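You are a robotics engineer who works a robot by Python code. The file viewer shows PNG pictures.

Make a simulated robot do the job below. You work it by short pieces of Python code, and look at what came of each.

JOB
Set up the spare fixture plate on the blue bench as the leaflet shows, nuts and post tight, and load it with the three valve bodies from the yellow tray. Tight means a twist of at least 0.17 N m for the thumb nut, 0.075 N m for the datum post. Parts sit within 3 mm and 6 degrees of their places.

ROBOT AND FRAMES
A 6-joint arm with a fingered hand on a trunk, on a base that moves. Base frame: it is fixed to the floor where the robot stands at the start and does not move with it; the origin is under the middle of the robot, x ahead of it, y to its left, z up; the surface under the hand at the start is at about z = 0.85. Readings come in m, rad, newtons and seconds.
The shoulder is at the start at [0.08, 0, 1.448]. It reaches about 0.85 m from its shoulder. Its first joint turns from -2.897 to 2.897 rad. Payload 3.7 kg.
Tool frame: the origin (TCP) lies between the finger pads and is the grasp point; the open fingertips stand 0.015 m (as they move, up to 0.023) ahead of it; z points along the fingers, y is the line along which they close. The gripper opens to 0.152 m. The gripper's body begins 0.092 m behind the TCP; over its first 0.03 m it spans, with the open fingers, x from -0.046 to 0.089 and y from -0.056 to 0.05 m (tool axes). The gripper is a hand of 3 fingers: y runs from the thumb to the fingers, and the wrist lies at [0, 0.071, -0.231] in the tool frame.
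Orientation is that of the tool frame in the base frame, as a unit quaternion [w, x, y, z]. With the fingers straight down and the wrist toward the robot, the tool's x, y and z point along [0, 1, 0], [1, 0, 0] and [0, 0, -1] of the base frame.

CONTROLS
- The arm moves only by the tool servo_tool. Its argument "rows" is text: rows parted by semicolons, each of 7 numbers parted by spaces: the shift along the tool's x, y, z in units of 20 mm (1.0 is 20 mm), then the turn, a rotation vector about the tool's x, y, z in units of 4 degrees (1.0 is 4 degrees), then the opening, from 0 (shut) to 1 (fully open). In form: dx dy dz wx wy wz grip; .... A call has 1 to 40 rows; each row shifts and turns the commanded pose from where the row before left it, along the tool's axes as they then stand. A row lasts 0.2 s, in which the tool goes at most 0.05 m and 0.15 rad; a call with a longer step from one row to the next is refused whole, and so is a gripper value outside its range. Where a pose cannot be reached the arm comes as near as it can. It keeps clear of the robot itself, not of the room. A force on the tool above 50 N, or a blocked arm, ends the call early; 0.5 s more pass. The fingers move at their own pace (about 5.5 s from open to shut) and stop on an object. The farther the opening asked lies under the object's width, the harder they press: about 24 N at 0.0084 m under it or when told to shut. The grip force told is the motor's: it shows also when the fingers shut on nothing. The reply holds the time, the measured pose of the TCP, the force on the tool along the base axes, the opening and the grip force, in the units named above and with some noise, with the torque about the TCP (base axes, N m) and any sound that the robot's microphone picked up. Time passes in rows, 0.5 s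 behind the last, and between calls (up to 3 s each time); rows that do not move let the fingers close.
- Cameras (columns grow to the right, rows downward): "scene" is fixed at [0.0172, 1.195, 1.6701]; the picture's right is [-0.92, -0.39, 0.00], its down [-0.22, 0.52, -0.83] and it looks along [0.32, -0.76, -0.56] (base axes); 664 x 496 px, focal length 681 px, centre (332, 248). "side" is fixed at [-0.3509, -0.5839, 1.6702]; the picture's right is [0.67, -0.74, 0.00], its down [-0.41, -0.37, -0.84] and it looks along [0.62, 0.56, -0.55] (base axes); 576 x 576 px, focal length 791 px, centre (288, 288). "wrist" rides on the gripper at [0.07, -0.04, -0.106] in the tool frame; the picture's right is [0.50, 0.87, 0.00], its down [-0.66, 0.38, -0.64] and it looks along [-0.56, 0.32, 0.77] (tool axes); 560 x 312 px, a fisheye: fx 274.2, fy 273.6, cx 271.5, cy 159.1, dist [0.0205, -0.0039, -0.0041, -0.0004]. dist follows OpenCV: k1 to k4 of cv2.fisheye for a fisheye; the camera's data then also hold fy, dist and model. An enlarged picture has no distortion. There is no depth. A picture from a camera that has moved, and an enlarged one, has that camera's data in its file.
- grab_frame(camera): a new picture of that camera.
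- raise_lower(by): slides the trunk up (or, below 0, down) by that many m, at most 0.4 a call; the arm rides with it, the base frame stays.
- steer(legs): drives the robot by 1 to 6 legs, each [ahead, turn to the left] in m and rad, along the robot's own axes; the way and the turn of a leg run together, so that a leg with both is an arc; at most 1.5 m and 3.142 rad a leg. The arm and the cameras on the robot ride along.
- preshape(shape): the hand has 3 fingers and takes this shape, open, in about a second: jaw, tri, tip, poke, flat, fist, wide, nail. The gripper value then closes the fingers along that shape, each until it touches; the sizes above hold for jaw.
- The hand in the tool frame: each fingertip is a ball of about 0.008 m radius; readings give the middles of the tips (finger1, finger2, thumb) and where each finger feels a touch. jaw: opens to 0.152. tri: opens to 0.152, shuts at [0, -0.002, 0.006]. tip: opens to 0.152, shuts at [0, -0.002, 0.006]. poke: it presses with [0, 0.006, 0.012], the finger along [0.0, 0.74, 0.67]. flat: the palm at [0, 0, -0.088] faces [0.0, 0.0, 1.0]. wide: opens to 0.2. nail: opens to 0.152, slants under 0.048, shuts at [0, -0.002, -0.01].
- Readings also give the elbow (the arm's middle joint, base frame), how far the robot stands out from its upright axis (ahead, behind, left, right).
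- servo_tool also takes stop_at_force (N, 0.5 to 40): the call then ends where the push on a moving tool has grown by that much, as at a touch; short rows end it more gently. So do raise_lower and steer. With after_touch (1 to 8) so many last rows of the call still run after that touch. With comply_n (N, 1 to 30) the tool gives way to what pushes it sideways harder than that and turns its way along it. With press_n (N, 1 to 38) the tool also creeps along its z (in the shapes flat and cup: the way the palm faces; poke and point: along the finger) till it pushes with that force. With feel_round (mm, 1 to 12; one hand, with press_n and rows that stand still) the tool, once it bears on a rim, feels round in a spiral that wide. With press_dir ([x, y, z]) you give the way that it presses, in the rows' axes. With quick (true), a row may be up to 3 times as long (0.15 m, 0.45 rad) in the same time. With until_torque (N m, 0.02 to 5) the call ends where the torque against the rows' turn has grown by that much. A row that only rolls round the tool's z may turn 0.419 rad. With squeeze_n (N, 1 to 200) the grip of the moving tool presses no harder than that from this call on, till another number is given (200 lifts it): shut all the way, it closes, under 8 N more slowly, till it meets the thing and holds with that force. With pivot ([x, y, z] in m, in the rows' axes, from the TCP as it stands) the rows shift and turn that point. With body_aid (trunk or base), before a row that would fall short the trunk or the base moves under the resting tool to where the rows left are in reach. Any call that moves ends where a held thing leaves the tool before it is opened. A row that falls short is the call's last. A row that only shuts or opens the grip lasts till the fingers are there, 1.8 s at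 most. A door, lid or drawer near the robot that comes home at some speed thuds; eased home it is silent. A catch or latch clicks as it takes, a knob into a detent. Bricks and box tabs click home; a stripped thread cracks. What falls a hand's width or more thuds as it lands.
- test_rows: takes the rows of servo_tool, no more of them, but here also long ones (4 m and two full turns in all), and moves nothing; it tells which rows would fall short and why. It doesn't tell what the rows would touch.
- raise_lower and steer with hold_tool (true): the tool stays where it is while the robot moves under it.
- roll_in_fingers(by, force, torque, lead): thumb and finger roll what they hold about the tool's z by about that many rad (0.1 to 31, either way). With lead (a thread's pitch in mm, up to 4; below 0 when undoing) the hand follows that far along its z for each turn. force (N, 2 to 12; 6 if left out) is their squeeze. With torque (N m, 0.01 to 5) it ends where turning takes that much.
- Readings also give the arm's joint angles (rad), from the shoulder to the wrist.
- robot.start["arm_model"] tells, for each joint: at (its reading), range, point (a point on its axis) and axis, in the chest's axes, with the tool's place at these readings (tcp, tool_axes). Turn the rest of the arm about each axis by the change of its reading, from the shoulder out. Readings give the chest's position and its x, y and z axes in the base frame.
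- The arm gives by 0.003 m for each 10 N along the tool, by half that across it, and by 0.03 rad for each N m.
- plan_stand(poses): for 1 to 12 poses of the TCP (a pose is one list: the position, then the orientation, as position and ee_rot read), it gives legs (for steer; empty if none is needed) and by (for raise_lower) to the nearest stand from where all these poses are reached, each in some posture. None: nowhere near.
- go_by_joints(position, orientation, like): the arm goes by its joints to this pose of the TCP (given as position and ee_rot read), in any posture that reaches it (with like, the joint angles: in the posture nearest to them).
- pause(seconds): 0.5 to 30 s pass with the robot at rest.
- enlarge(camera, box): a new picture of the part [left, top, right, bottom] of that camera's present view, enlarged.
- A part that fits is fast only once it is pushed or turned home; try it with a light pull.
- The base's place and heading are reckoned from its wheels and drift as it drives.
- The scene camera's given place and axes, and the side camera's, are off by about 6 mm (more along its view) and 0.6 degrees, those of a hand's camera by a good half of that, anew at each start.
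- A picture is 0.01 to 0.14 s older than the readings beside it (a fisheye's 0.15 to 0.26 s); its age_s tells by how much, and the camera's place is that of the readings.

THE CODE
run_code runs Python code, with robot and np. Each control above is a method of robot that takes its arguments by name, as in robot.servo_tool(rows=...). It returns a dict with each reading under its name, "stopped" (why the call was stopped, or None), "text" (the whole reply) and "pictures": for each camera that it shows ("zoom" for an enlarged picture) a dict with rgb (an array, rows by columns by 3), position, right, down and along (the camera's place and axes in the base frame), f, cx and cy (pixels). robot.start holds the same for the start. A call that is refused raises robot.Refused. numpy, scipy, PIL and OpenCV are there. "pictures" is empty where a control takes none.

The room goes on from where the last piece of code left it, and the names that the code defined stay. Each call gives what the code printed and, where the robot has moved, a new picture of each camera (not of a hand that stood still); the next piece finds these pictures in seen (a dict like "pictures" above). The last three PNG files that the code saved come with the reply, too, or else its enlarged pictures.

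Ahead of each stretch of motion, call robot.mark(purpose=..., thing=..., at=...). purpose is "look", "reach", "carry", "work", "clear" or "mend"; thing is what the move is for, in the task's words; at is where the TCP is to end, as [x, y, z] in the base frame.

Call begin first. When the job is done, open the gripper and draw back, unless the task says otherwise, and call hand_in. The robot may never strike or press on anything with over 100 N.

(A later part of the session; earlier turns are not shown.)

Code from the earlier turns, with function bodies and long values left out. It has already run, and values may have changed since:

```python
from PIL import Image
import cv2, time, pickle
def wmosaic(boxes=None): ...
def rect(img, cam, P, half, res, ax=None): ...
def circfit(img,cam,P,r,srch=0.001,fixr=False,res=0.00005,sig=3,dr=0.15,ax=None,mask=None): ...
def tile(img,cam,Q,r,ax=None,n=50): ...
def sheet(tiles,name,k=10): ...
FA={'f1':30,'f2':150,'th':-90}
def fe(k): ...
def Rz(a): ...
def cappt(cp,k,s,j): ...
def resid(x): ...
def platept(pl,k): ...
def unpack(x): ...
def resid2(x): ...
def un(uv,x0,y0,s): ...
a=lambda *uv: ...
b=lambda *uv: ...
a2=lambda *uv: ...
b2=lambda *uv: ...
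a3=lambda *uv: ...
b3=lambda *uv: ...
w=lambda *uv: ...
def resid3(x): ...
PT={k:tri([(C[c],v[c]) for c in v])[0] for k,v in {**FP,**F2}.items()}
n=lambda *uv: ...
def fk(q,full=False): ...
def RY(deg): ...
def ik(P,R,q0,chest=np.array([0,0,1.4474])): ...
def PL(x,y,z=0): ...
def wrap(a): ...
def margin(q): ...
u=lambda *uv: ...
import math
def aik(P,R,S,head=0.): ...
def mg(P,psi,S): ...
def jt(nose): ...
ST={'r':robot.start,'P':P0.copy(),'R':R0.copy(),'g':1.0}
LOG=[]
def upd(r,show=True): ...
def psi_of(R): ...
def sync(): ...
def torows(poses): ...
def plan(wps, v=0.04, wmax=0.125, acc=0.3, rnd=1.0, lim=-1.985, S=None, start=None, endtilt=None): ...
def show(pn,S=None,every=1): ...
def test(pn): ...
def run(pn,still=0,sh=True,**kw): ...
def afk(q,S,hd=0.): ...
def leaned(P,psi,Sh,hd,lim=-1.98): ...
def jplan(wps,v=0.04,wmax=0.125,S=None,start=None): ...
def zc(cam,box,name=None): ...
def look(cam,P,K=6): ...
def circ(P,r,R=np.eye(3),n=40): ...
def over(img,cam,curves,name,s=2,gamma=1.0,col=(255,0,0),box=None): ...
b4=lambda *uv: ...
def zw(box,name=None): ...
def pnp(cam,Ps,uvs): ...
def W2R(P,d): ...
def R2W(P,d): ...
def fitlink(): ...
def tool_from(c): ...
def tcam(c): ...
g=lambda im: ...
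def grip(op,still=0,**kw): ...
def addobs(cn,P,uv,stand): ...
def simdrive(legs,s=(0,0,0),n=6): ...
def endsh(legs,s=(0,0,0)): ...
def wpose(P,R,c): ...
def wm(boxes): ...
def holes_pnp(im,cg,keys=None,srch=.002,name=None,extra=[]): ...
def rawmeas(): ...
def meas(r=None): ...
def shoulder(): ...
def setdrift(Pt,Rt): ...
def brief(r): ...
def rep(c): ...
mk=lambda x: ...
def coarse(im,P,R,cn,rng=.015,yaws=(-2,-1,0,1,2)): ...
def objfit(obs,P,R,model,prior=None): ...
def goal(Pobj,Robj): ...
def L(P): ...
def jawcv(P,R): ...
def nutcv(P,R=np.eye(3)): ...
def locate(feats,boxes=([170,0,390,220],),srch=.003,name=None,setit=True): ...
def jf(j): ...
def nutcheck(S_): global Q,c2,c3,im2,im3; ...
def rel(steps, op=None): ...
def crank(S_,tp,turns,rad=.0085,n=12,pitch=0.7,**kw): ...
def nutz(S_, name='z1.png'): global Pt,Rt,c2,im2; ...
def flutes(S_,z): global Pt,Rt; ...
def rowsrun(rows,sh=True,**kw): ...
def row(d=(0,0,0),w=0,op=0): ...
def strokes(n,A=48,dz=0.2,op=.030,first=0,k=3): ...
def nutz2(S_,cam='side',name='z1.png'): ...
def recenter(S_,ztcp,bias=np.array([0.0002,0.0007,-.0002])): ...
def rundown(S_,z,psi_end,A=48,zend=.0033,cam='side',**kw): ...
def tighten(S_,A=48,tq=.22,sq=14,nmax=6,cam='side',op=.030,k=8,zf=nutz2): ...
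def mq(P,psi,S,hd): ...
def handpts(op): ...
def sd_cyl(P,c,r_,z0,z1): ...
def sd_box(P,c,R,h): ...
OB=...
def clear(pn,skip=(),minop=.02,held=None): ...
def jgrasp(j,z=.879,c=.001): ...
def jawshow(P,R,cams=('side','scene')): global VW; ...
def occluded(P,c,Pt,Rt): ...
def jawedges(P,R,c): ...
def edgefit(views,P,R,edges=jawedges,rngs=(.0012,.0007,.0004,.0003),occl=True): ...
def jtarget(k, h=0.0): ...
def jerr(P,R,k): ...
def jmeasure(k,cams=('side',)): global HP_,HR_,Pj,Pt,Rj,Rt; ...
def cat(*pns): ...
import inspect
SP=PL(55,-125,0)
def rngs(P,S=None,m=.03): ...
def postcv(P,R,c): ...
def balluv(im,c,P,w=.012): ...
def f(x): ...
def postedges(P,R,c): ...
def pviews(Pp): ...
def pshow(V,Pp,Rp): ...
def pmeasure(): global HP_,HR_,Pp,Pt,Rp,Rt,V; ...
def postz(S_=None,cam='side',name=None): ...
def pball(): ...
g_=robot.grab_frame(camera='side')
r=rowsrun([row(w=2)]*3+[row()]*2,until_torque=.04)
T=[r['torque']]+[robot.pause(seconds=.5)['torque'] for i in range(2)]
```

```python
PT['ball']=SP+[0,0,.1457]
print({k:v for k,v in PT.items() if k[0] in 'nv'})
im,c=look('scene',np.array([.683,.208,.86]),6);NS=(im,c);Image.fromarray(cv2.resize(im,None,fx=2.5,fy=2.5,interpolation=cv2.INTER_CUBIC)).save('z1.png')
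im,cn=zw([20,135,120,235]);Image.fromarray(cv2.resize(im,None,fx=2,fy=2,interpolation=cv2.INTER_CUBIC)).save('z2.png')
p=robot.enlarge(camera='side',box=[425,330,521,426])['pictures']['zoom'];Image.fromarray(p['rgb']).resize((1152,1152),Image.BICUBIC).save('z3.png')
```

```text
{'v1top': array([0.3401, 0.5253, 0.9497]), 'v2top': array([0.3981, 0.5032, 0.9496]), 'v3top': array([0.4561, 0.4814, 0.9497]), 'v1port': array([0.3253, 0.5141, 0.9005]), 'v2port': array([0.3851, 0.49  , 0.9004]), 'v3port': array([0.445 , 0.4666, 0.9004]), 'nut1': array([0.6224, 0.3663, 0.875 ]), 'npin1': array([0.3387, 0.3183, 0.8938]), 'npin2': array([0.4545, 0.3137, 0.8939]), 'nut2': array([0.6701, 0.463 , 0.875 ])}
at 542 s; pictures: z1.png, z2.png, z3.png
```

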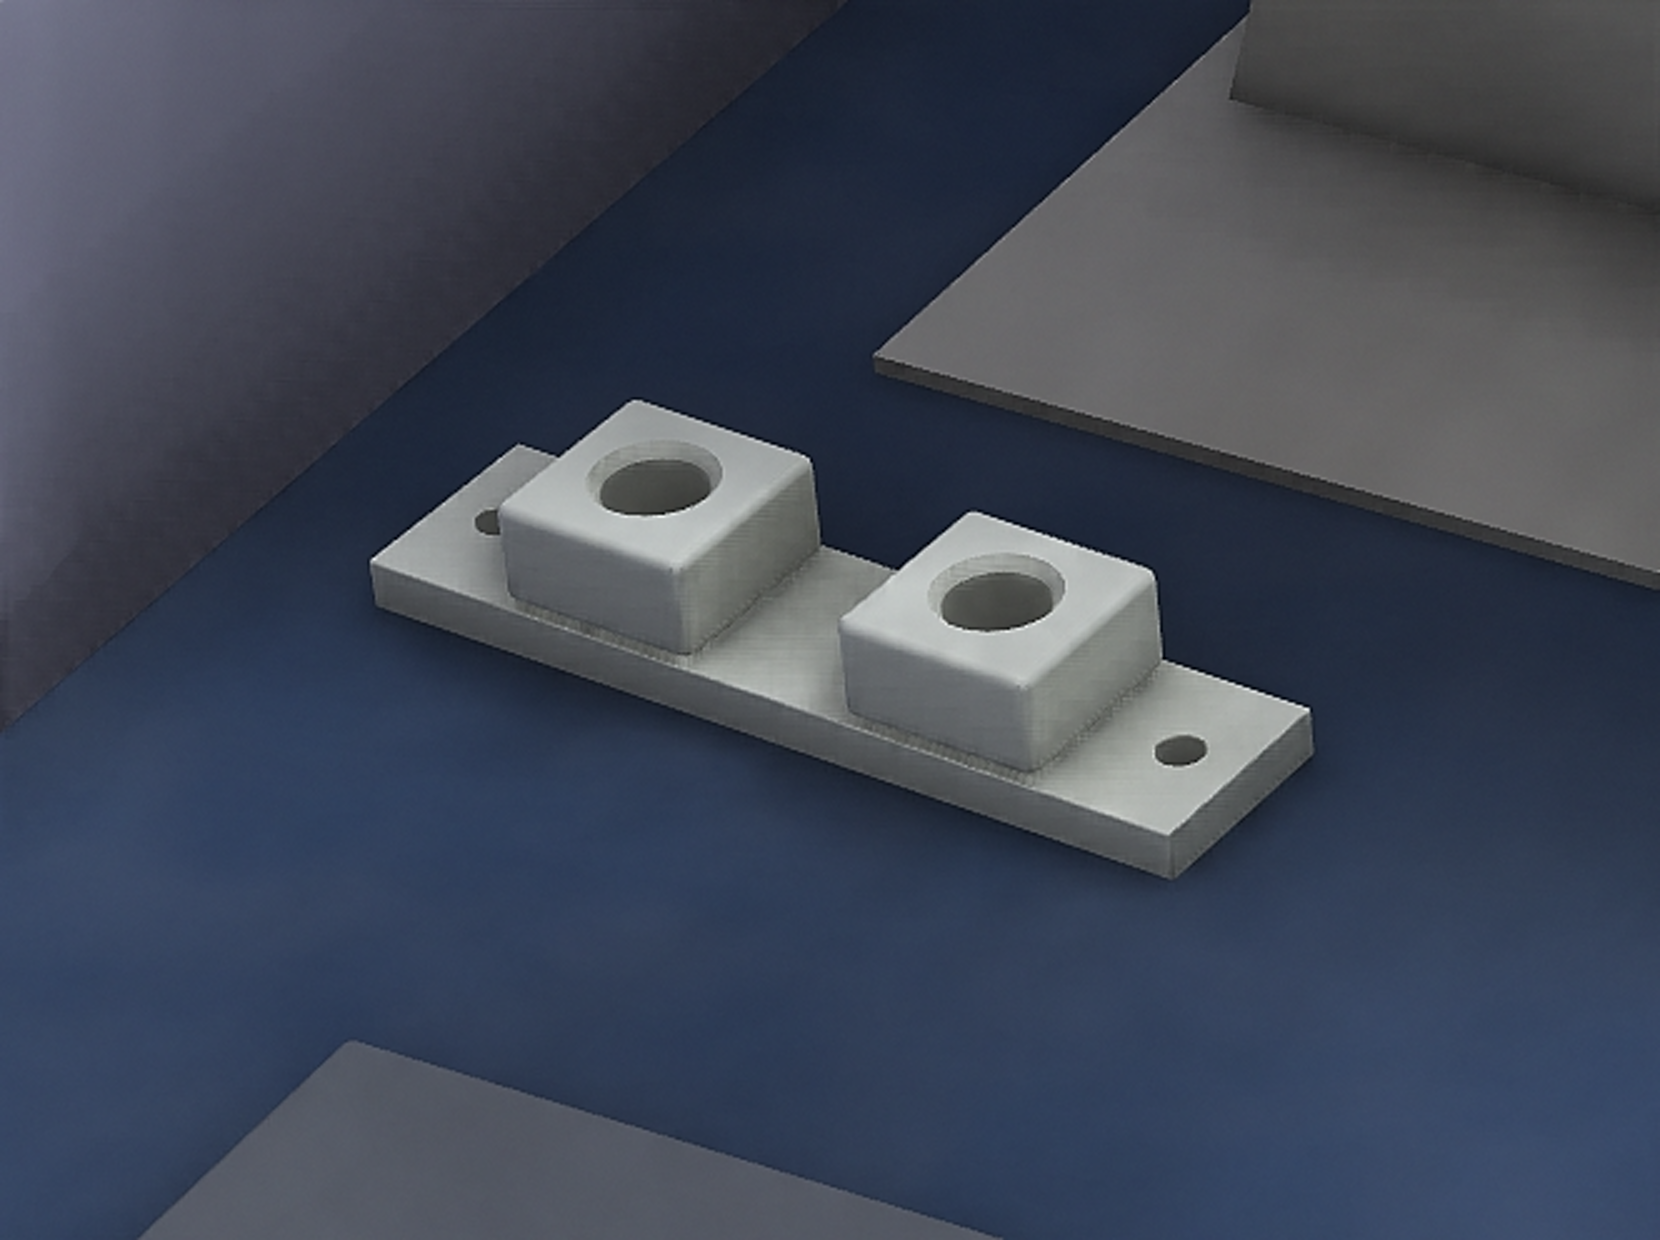

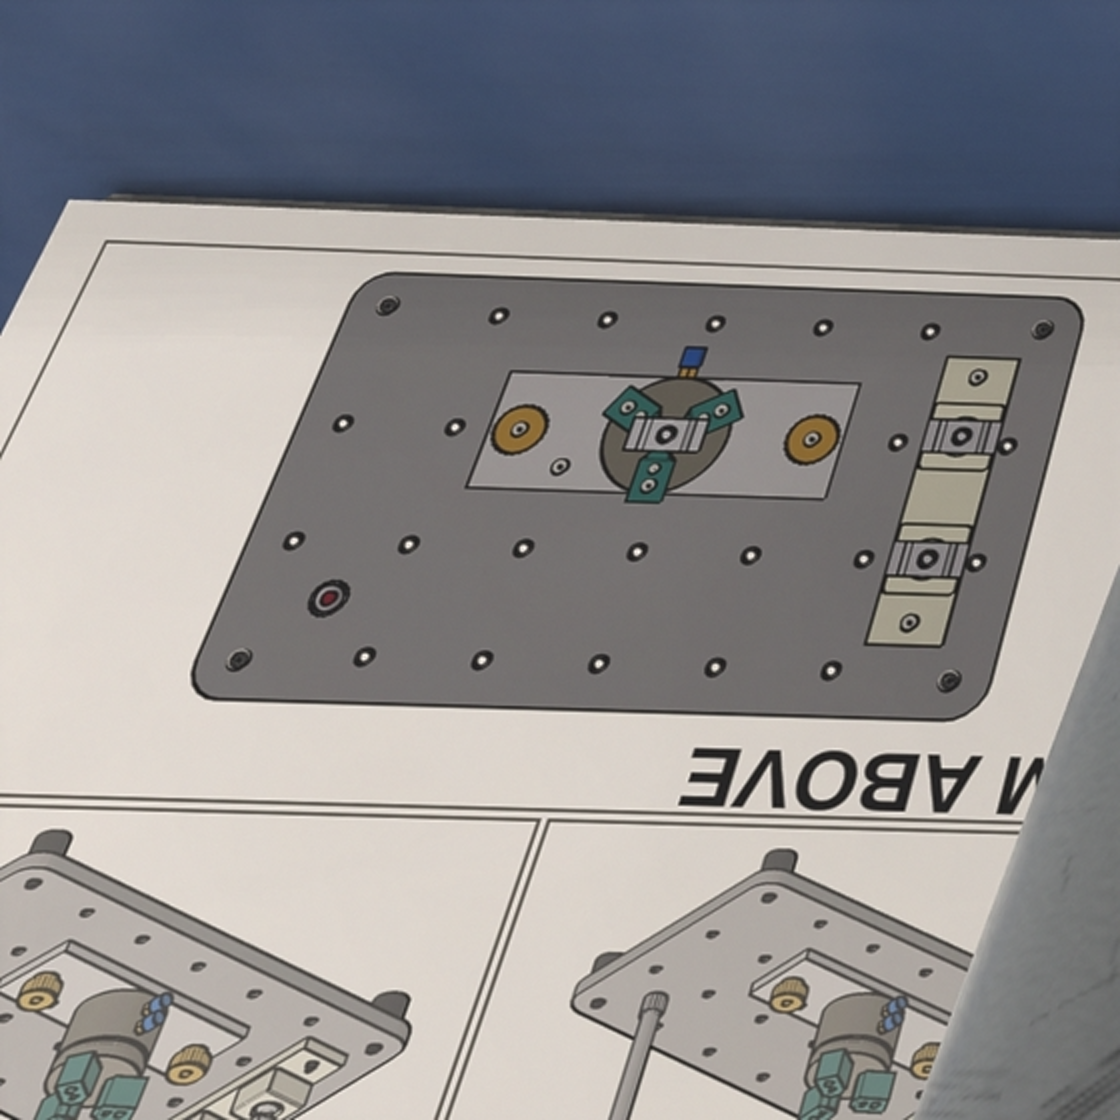

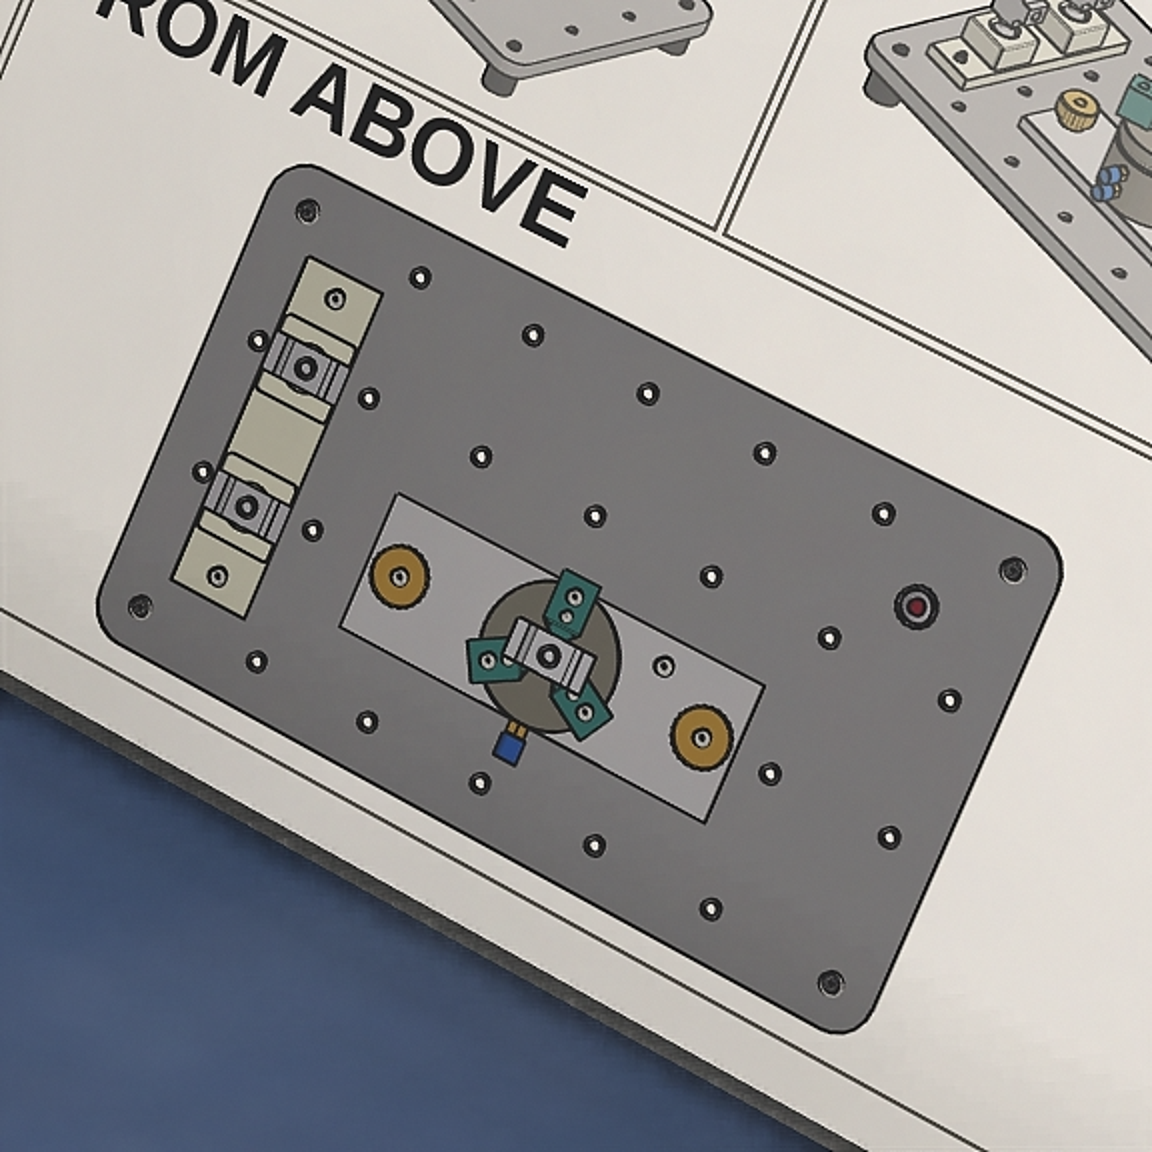

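```python
im,c=NS;q=lambda u,v,z:c.onz((np.array([u,v])+.5)/2.5-.5,z)
cs=np.array([q(369,562,.858),q(520,444,.858),q(1310,709,.858),q(1169,836,.858)]);NC=cs.mean(0);ax=(cs[0]+cs[1]-cs[2]-cs[3]);ny=math.atan2(ax[1],ax[0]);RN=Rz(ny);print(NC,np.degrees(ny))
loc=lambda p:(RN.T@(p-NC)*1000).round(1)
print([loc(p) for p in cs],loc(q(1172,880,.85)),loc(q(1313,752,.85)),loc(q(376,606,.85)))
print('pin',loc(q(1181,750,.858)),loc(q(1155,753,.858)),loc(q(1207,747,.858)))
print('holes',loc(q(997,592,.874)),loc(q(654,478,.874)),loc(q(928,598,.874)),loc(q(1065,586,.874)),loc(q(941,607,.8725)),loc(q(1053,597,.8725)))
print('blk',[loc(q(*u,.874)) for u in((837,622),(972,509),(1157,569),(1023,688),(497,507),(635,398),(812,456),(676,571))])
print('stand',q(874,355,.854),q(1230,98,.854))
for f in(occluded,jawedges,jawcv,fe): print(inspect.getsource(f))
print(FA)
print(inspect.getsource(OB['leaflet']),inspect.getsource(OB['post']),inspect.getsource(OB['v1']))
```

```text
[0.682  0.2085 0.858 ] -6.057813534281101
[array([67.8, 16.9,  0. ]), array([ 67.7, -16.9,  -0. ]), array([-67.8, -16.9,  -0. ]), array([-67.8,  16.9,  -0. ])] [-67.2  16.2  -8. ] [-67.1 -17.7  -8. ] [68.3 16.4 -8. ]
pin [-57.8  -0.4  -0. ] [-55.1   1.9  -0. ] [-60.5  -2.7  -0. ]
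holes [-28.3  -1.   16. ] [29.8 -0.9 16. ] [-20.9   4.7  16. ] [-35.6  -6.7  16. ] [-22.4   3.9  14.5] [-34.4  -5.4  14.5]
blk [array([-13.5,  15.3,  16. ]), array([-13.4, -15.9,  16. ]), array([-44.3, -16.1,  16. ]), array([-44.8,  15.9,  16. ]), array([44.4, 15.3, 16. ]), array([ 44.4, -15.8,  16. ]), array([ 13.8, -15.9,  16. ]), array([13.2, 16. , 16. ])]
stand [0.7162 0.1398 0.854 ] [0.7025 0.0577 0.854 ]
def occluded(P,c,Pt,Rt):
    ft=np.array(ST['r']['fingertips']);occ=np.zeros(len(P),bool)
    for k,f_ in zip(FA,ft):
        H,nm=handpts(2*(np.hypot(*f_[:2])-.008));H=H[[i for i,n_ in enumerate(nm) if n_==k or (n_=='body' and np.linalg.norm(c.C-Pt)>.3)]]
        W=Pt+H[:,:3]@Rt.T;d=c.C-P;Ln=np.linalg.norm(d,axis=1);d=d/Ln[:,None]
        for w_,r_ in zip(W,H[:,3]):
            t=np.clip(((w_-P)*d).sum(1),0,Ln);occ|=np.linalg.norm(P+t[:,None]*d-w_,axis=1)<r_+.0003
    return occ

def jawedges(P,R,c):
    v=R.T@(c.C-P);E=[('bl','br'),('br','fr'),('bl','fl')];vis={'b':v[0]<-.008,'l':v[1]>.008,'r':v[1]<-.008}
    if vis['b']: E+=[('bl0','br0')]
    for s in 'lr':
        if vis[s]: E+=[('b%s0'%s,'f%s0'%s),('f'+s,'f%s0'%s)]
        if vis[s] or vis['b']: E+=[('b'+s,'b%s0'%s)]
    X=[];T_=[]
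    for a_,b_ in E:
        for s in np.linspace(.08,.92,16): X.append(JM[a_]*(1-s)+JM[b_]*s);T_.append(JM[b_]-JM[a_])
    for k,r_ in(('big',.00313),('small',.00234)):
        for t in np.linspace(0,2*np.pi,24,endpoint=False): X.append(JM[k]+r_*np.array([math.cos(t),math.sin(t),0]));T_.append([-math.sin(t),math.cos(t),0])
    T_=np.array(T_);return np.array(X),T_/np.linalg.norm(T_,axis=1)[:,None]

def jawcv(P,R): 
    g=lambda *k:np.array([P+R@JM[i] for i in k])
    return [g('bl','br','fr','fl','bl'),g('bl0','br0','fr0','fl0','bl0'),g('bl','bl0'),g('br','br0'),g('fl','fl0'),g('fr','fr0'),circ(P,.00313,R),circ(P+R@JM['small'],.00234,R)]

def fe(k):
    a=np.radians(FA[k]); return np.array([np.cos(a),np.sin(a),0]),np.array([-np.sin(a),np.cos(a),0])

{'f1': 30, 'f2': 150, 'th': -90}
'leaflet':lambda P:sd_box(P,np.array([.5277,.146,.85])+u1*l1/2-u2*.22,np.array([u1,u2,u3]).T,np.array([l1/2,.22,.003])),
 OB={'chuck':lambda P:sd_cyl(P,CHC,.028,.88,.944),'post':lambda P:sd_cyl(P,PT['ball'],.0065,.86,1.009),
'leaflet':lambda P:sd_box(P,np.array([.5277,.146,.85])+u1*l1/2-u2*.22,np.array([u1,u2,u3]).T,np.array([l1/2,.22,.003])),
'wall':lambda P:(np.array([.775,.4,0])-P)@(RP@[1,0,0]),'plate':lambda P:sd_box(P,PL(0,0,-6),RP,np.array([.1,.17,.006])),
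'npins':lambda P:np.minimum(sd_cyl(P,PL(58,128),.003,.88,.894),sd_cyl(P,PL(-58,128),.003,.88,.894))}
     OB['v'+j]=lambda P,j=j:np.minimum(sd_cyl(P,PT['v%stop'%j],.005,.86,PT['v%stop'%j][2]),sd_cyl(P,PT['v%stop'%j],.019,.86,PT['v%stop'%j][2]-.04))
at 542 s; pictures: none, as the robot has not moved
```

```python
NP_,NR_=np.r_[NC[:2]+[0,-.0002],.85],RN.copy()
OB['post']=lambda P:sd_cyl(P,SP,.0068,.88,1.031)
def nestsd(P): return np.minimum(sd_box(P,NP_+NR_@[0,0,.004],NR_,np.array([.068,.017,.004])),np.minimum(*[sd_box(P,NP_+NR_@[s*.029,0,.016],NR_,np.array([.015,.015,.008])) for s in(1,-1)]))
OB['nest']=nestsd
for s,ps,off in((-1,114,(-.004,0)),(-1,84,(0,-.002)),(1,54,(.004,0)),(-1,-126,(-.004,0))):
    G=NP_+NR_@[s*.029+off[0],off[1],.025];print(s,ps,G,rngs(G));clear({'poses':[(G,RY(ps),.047/.152)],'psi':0,'tl':[0]})
for z in(.025,.04,.06): print('place',z,rngs(PL(33,128,z*1000)),rngs(PL(-33,128,z*1000)))
a=robot.enlarge(camera='scene',box=[0,0,332,248])['pictures']['zoom']['rgb'];b=robot.enlarge(camera='side',box=[130,0,576,446])['pictures']['zoom']['rgb']
Image.fromarray(cv2.resize(a,None,fx=2,fy=2)).save('z1.png');Image.fromarray(cv2.resize(b,None,fx=2,fy=2)).save('z2.png')
```

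```text
-1 114 [0.6492 0.2118 0.875 ] [(-74, 'out'), (12, 'in'), (143, 'out'), (156, 'in'), (286, 'out')]
clearance {'leaflet': (-14, 0, 'cam'), 'nest': (2, 0, 'f1')}
joint margin 0.759 rows 1 max tilt 0.0
-1 84 [0.653  0.2094 0.875 ] [(-79, 'out'), (18, 'in'), (143, 'out'), (155, 'in'), (281, 'out')]
clearance {'leaflet': (22, 0, 'cam'), 'nest': (0, 0, 'f2')}
joint margin 0.684 rows 1 max tilt 0.0
1 54 [0.7149 0.2048 0.875 ] [(-127, 'out'), (72, 'in'), (147, 'out'), (158, 'in'), (233, 'out')]
clearance {'wall': (-22, 0, 'wrist'), 'nest': (2, 0, 'f2')}
joint margin -1.000 rows 1 max tilt 0.0
-1 -126 [0.6492 0.2118 0.875 ] [(-74, 'out'), (12, 'in'), (143, 'out'), (156, 'in'), (286, 'out')]
clearance {'leaflet': (-2, 0, 'wrist'), 'wall': (25, 0, 'cam'), 'nest': (2, 0, 'f2')}
joint margin 0.506 rows 1 max tilt 0.0
place 0.025 [(-119, 'out'), (44, 'in'), (138, 'out'), (147, 'in'), (241, 'out')] [(-139, 'out'), (31, 'in'), (123, 'out'), (129, 'in'), (221, 'out')]
place 0.04 [(-124, 'out'), (49, 'in'), (138, 'out'), (147, 'in'), (236, 'out')] [(-144, 'out'), (36, 'in'), (123, 'out'), (129, 'in'), (216, 'out')]
place 0.06 [(-129, 'out'), (55, 'in'), (137, 'out'), (148, 'in'), (231, 'out')] [(-150, 'out'), (42, 'in'), (122, 'out'), (130, 'in'), (210, 'out')]
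at 542 s; pictures: z1.png, z2.png
```

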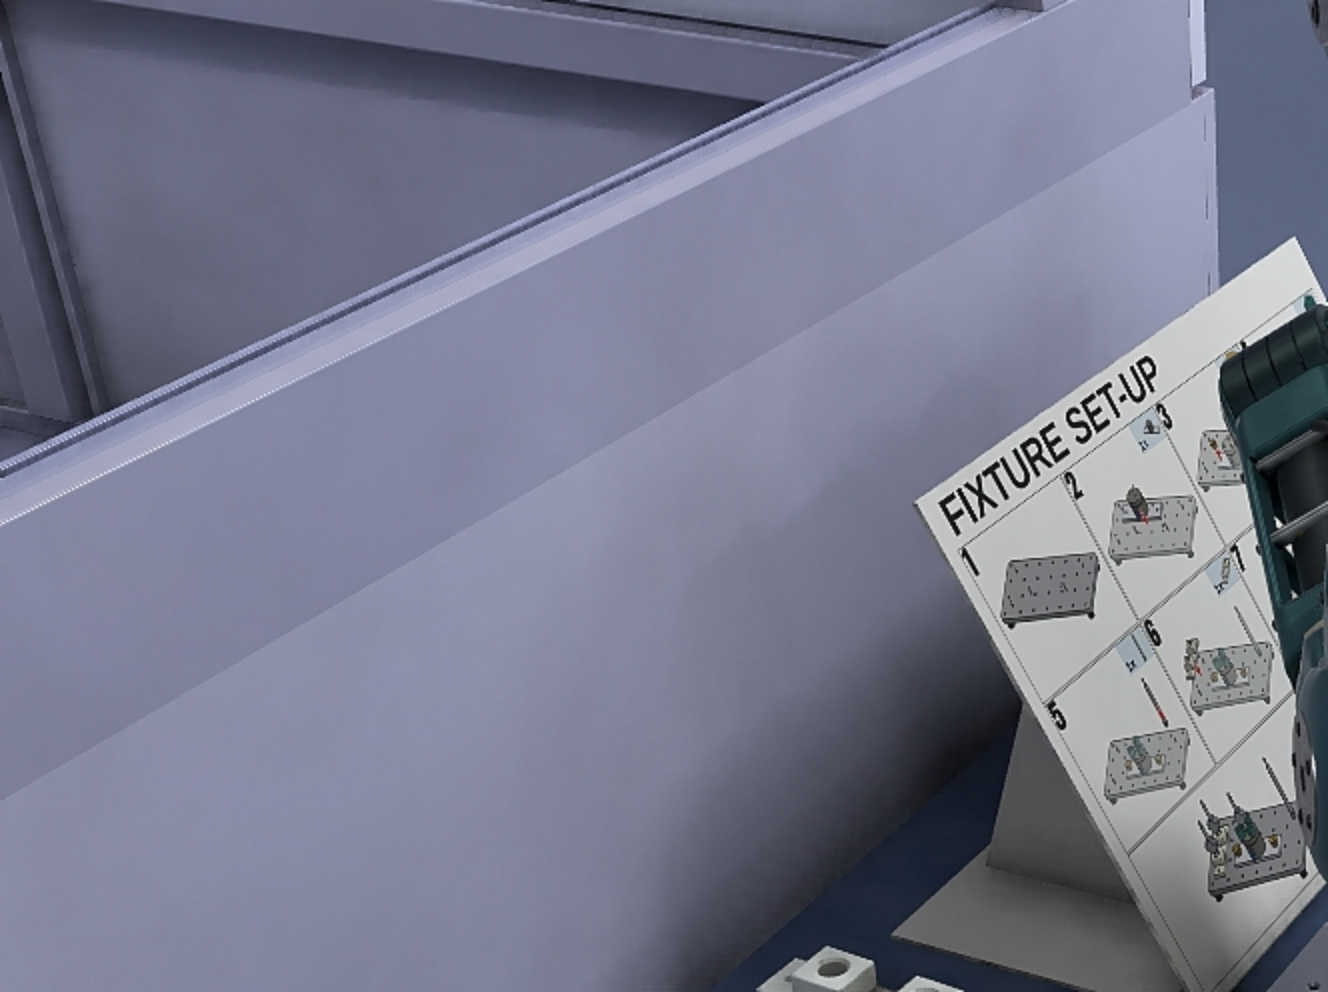

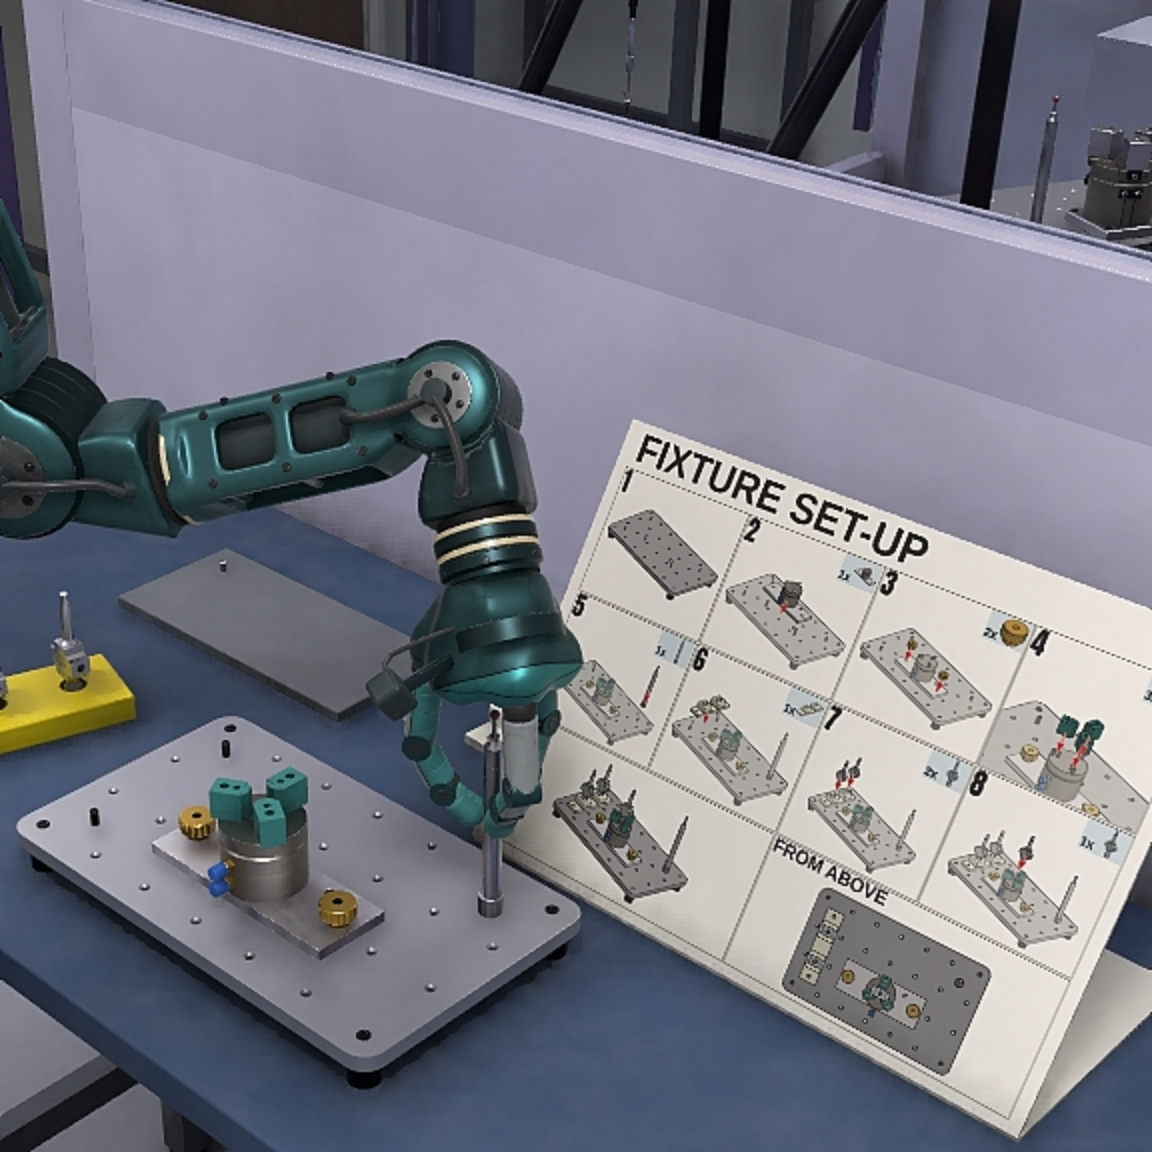

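```python
G=NP_+NR_@[-.029,-.003,.026];P0=ST['P'].copy();print(P0,ST['psi'])
pn=plan([(P0+[0,0,.092],66,.040,.03),(np.array([.47,.15,1.05]),74,None),(np.array([.58,.27,.98]),84,.043),(G+[0,.03,.04],84,None,.03),(G+[0,0,.022],84,None,.015)],start=(ST['P'],ST['R'],.028/.152),rnd=1.2)
clear(pn);test(pn);clear({'poses':[(G,RY(84),.043/.152)],'psi':0,'tl':[0]})
Q=PL(-29,125,26)
for z in(0,.02,.04):
    print(robot.test_rows(rows=torows([(Q+[0,0,.1],RY(87.6),.3),(Q+[0,0,z],RY(87.6),.3)]))['text'])
```

```text
[0.4404 0.0612 0.9634] 60.308884664160416
clearance {'post': (6, 0, 'f2'), 'leaflet': (18, 17, 'body'), 'nest': (12, 17, 'f2')}
joint margin 0.198 rows 18 max tilt 0.0
every row is in reach
fingertips at the last pose, as now bent (base frame): [[0.652, 0.202, 0.893], [0.672, 0.201, 0.892], [0.66, 0.184, 0.893]]
clearance {'leaflet': (22, 0, 'body'), 'nest': (2, 0, 'f2')}
joint margin 0.682 rows 1 max tilt 0.0
would fall short: row 1, 2 (row 1: the arm would meet the robot's body; short by 0.034 m and 0.052 rad; another posture of the arm reaches the last pose; with body_aid the robot looks for a place from which the rows are in reach)
fingertips at the last pose, as now bent (base frame): [[0.367, 0.31, 0.903], [0.387, 0.31, 0.902], [0.376, 0.292, 0.903]]
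would fall short: row 1, 2 (row 1: the arm would meet the robot's body; short by 0.034 m and 0.052 rad; no clear posture reaches the last pose from here; it does with the base 0.1 m ahead and 0.0 to the left; it does with the tool turned by [0.192, 0.175, 0.0] rad about the base axes; with body_aid the robot looks for a place from which the rows are in reach)
fingertips at the last pose, as now bent (base frame): [[0.367, 0.31, 0.923], [0.387, 0.31, 0.922], [0.376, 0.292, 0.923]]
would fall short: row 1, 2 (row 1: the arm would meet the robot's body; short by 0.034 m and 0.052 rad; no clear posture reaches the last pose from here; it does with the base 0.1 m ahead and 0.0 to the left; it does with the tool turned by [0.192, 0.175, 0.0] rad about the base axes; with body_aid the robot looks for a place from which the rows are in reach)
fingertips at the last pose, as now bent (base frame): [[0.367, 0.31, 0.943], [0.387, 0.31, 0.942], [0.376, 0.292, 0.943]]
at 542 s; pictures: scene, wrist, side
```

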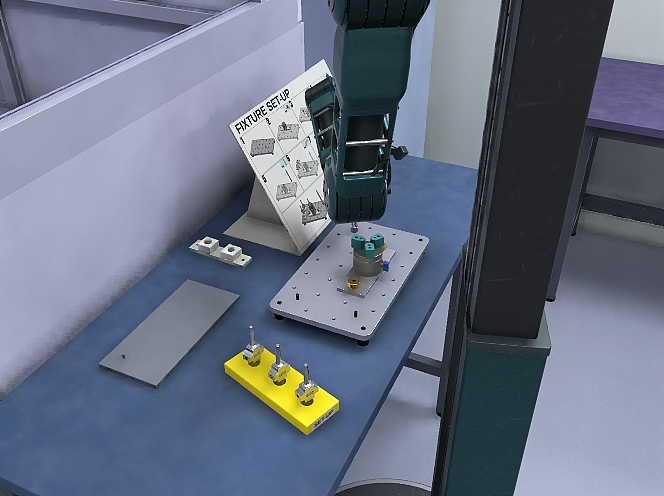

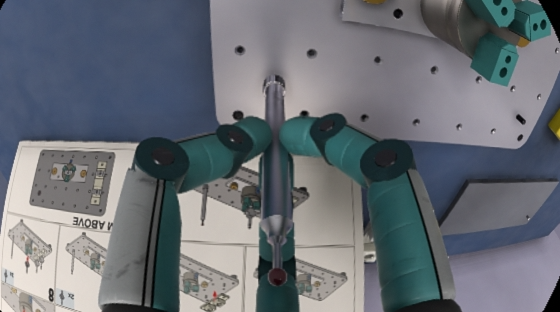

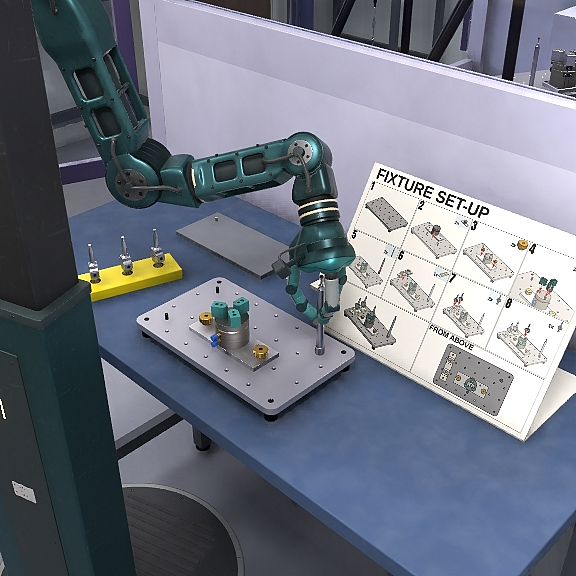

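```python
robot.mark(purpose='clear',thing='datum post',at=L(P0+[0,0,.09]))
r=grip(.028,still=1)
robot.mark(purpose='reach',thing='nest',at=L(G))
r=run(pn,still=2)
def nestcv(P,R):
    cv=[]
    for cx,hx,hy,zs in((0,.068,.017,(0,.008)),(-.029,.015,.015,(.024,)),(.029,.015,.015,(.024,))):
        for z in zs: cv.append(P+np.array([[cx+a*hx,b*hy,z] for a,b in((1,1),(1,-1),(-1,-1),(-1,1),(1,1))])@R.T)
    for s in(1,-1): cv+=[circ(P+R@[s*.058,0,.008],.0035,R),circ(P+R@[s*.029,0,.024],.00925,R)]
    return cv
Pt,Rt=meas();im,cn=zw([160,10,400,250]);c=wpose(Pt,Rt,cn);over(im,c,nestcv(NP_,NR_),'z1.png',2.2,1)
im,c=look('scene',NP_+[-.01,0,.02]);over(im,c,nestcv(NP_,NR_),'z2.png',2,1);
```

```text
pos [0.4403 0.0611 0.9633] psi 60.09 tilt [-0.03 -0.11] | t: 543.1 | wrist_force: [0.2, 0.0, -0.8] | mean force: [0.22, -0.05, 0.17] | torque: [0.03, -0.03, -0.01] | grip_width: 0.0274 | grip_force: 0.1 | fingertips: [[0.0191, 0.0108, 0.0056], [-0.0192, 0.0114, 0.006], [-0.0003, -0.0219, 0.0059]] | joint angles: [1.267, 0.178, 0.0, 1.695, -0.607, -1.511, -2.133] | joints allow a turn about the tool's z of: [0.873, -0.698] | trunk 1.4792
pos [0.6533 0.2073 0.8976] psi 83.57 tilt [-0.1   0.24] | t: 547.1 | wrist_force: [0.1, -0.5, -0.7] | mean force: [-0.06, -0.03, -0.28] | torque: [-0.02, 0.02, 0.03] | grip_width: 0.0417 | grip_force: 0.0 | fingertips: [[0.0251, 0.0155, 0.0069], [-0.0253, 0.0149, 0.0061], [0.0005, -0.0301, 0.0071]] | joint angles: [0.632, 0.325, 0.0, 1.236, -0.681, -1.395, -1.765] | joints allow a turn about the tool's z of: [1.745, -1.047] | trunk 1.4792
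at 547 s; pictures: scene, wrist, side, z1.png, z2.png
```

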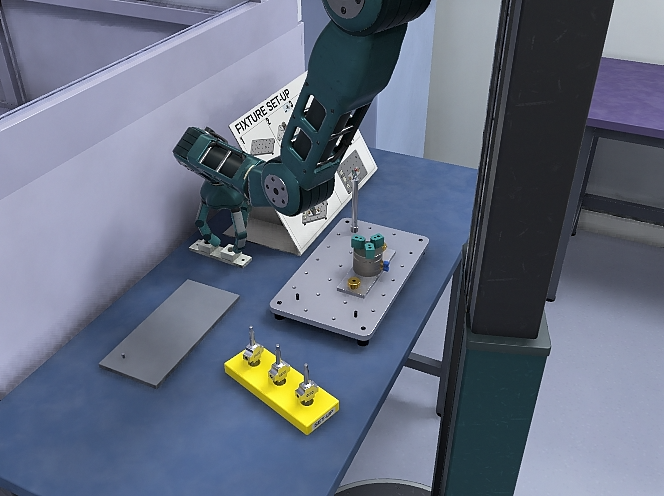

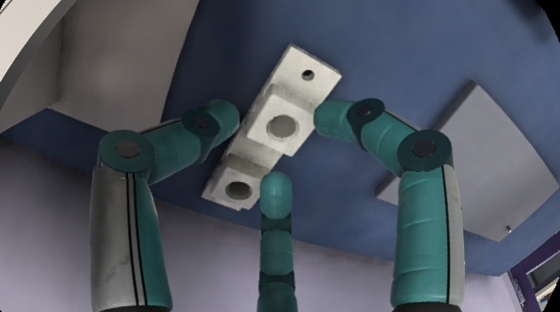

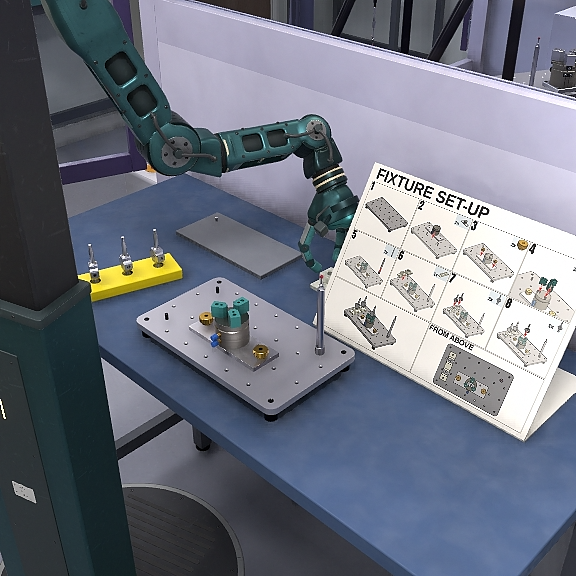

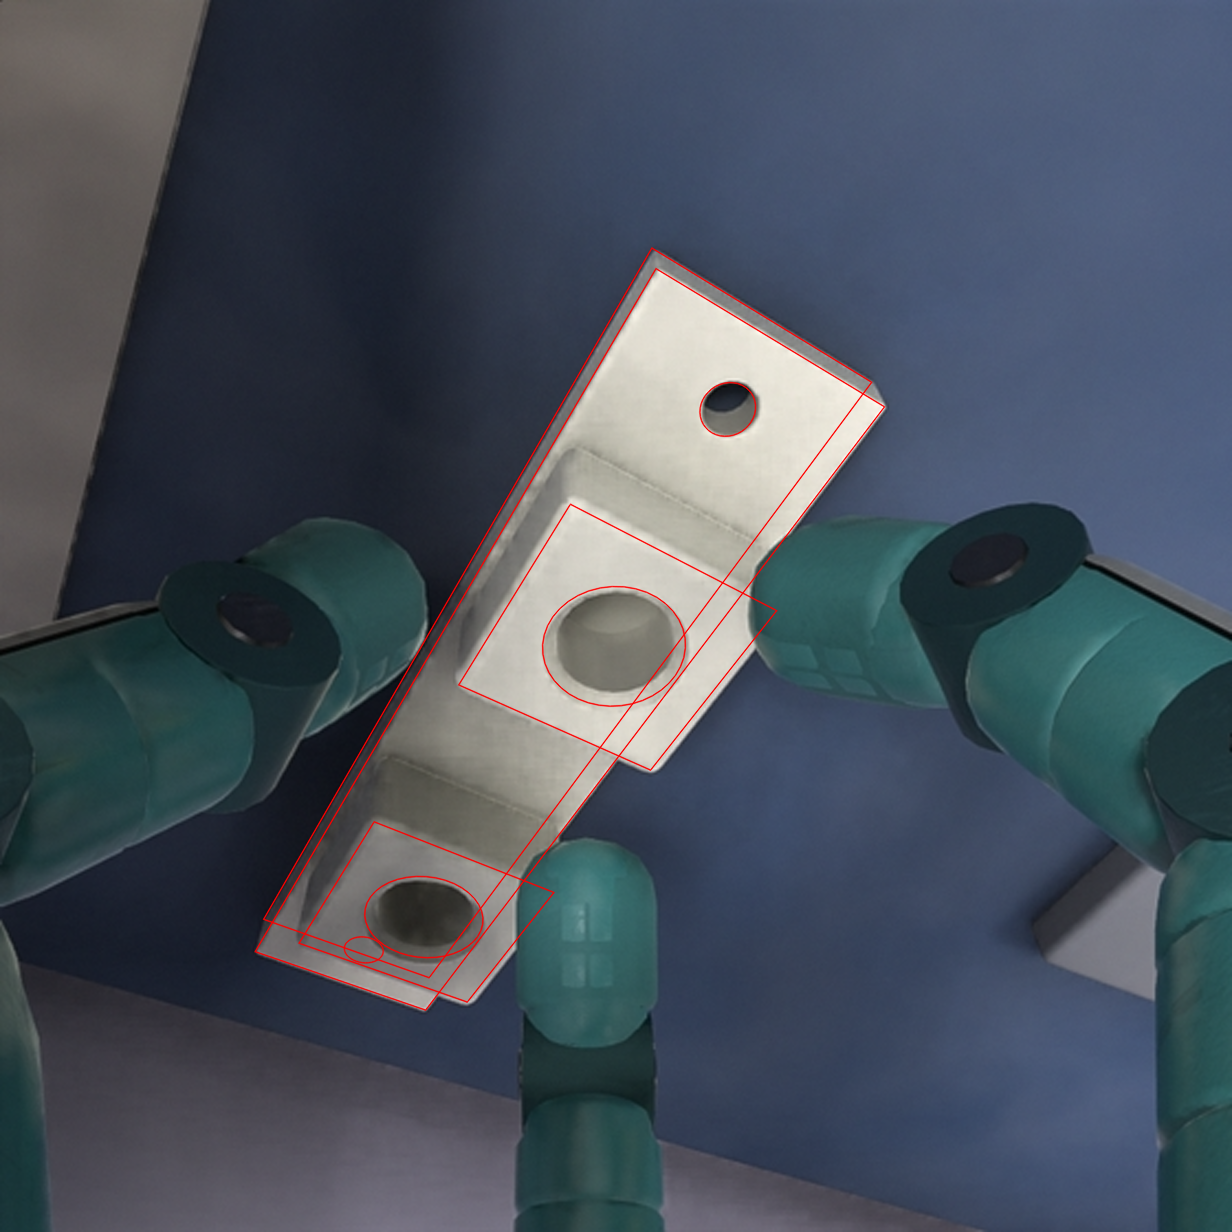

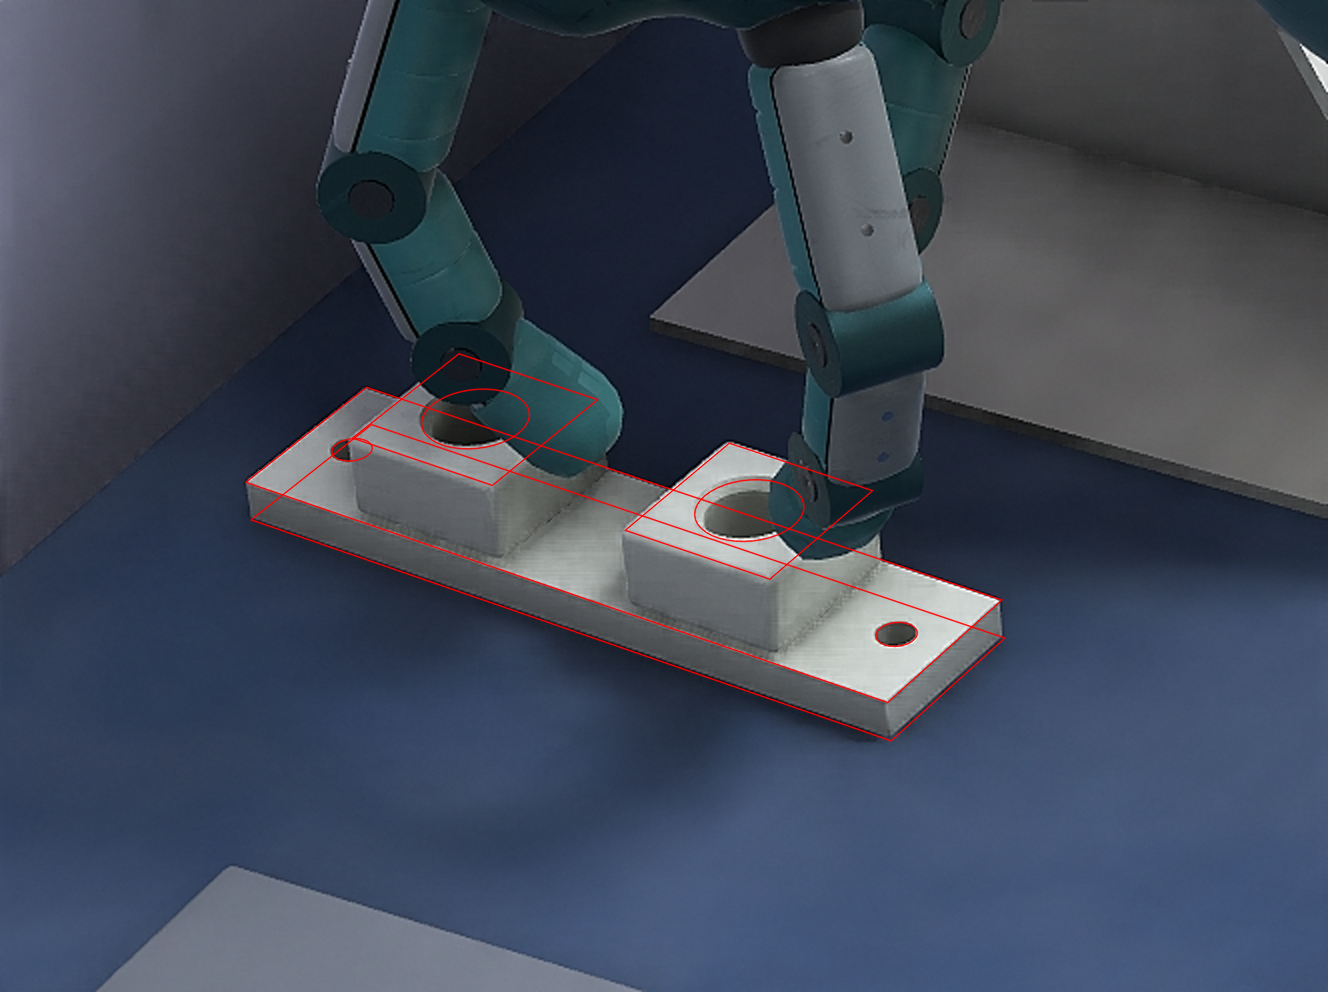

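```python
print(G)
r=run(rel([(0,0.5,-10,2),(0,0,-11,3)]),still=1,stop_at_force=3)
if not r['stopped']:
    r=grip(0,still=3,squeeze_n=10)
Pt,Rt=meas();im,cn=zw([160,10,400,250]);c=wpose(Pt,Rt,cn);over(im,c,nestcv(NP_,NR_),'z1.png',2.2,1)
im,c=look('scene',NP_+[-.01,0,.02]);over(im,c,nestcv(NP_,NR_),'z2.png',2,1);
```

```text
[0.6529 0.2084 0.876 ]
pos [0.6538 0.2067 0.8771] psi 83.57 tilt [-0.1   0.24] | t: 548.7 | wrist_force: [0.1, -0.6, -0.4] | torque: [0.01, 0.0, 0.01] | grip_width: 0.0417 | grip_force: 0.0 | fingertips: [[0.0251, 0.0155, 0.0069], [-0.0253, 0.0149, 0.0061], [0.0005, -0.0301, 0.0071]] | joint angles: [0.63, 0.339, 0.0, 1.133, -0.693, -1.326, -1.705] | joints allow a turn about the tool's z of: [1.222, -1.047] | trunk 1.4792
pos [0.6539 0.2065 0.8769] psi 83.57 tilt [-0.1   0.24] | t: 550.8 | wrist_force: [-1.1, -0.3, 0.4] | mean force: [-0.23, -0.17, 0.22] | torque: [0.03, -0.01, 0.01] | grip_width: 0.0249 | grip_force: 8.9 | fingertips: [[0.0214, 0.0124, 0.0056], [-0.0182, 0.0108, 0.0059], [0.0002, -0.018, 0.007]] | touch: [[0.0154, 0.0101, 0.0051], [-0.0126, 0.0085, 0.0071], [0.0009, -0.0116, 0.0056]] | joint angles: [0.632, 0.339, 0.0, 1.131, -0.693, -1.326, -1.705] | joints allow a turn about the tool's z of: [1.222, -1.047] | trunk 1.4792
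at 551 s; pictures: scene, wrist, side, z1.png, z2.png
```

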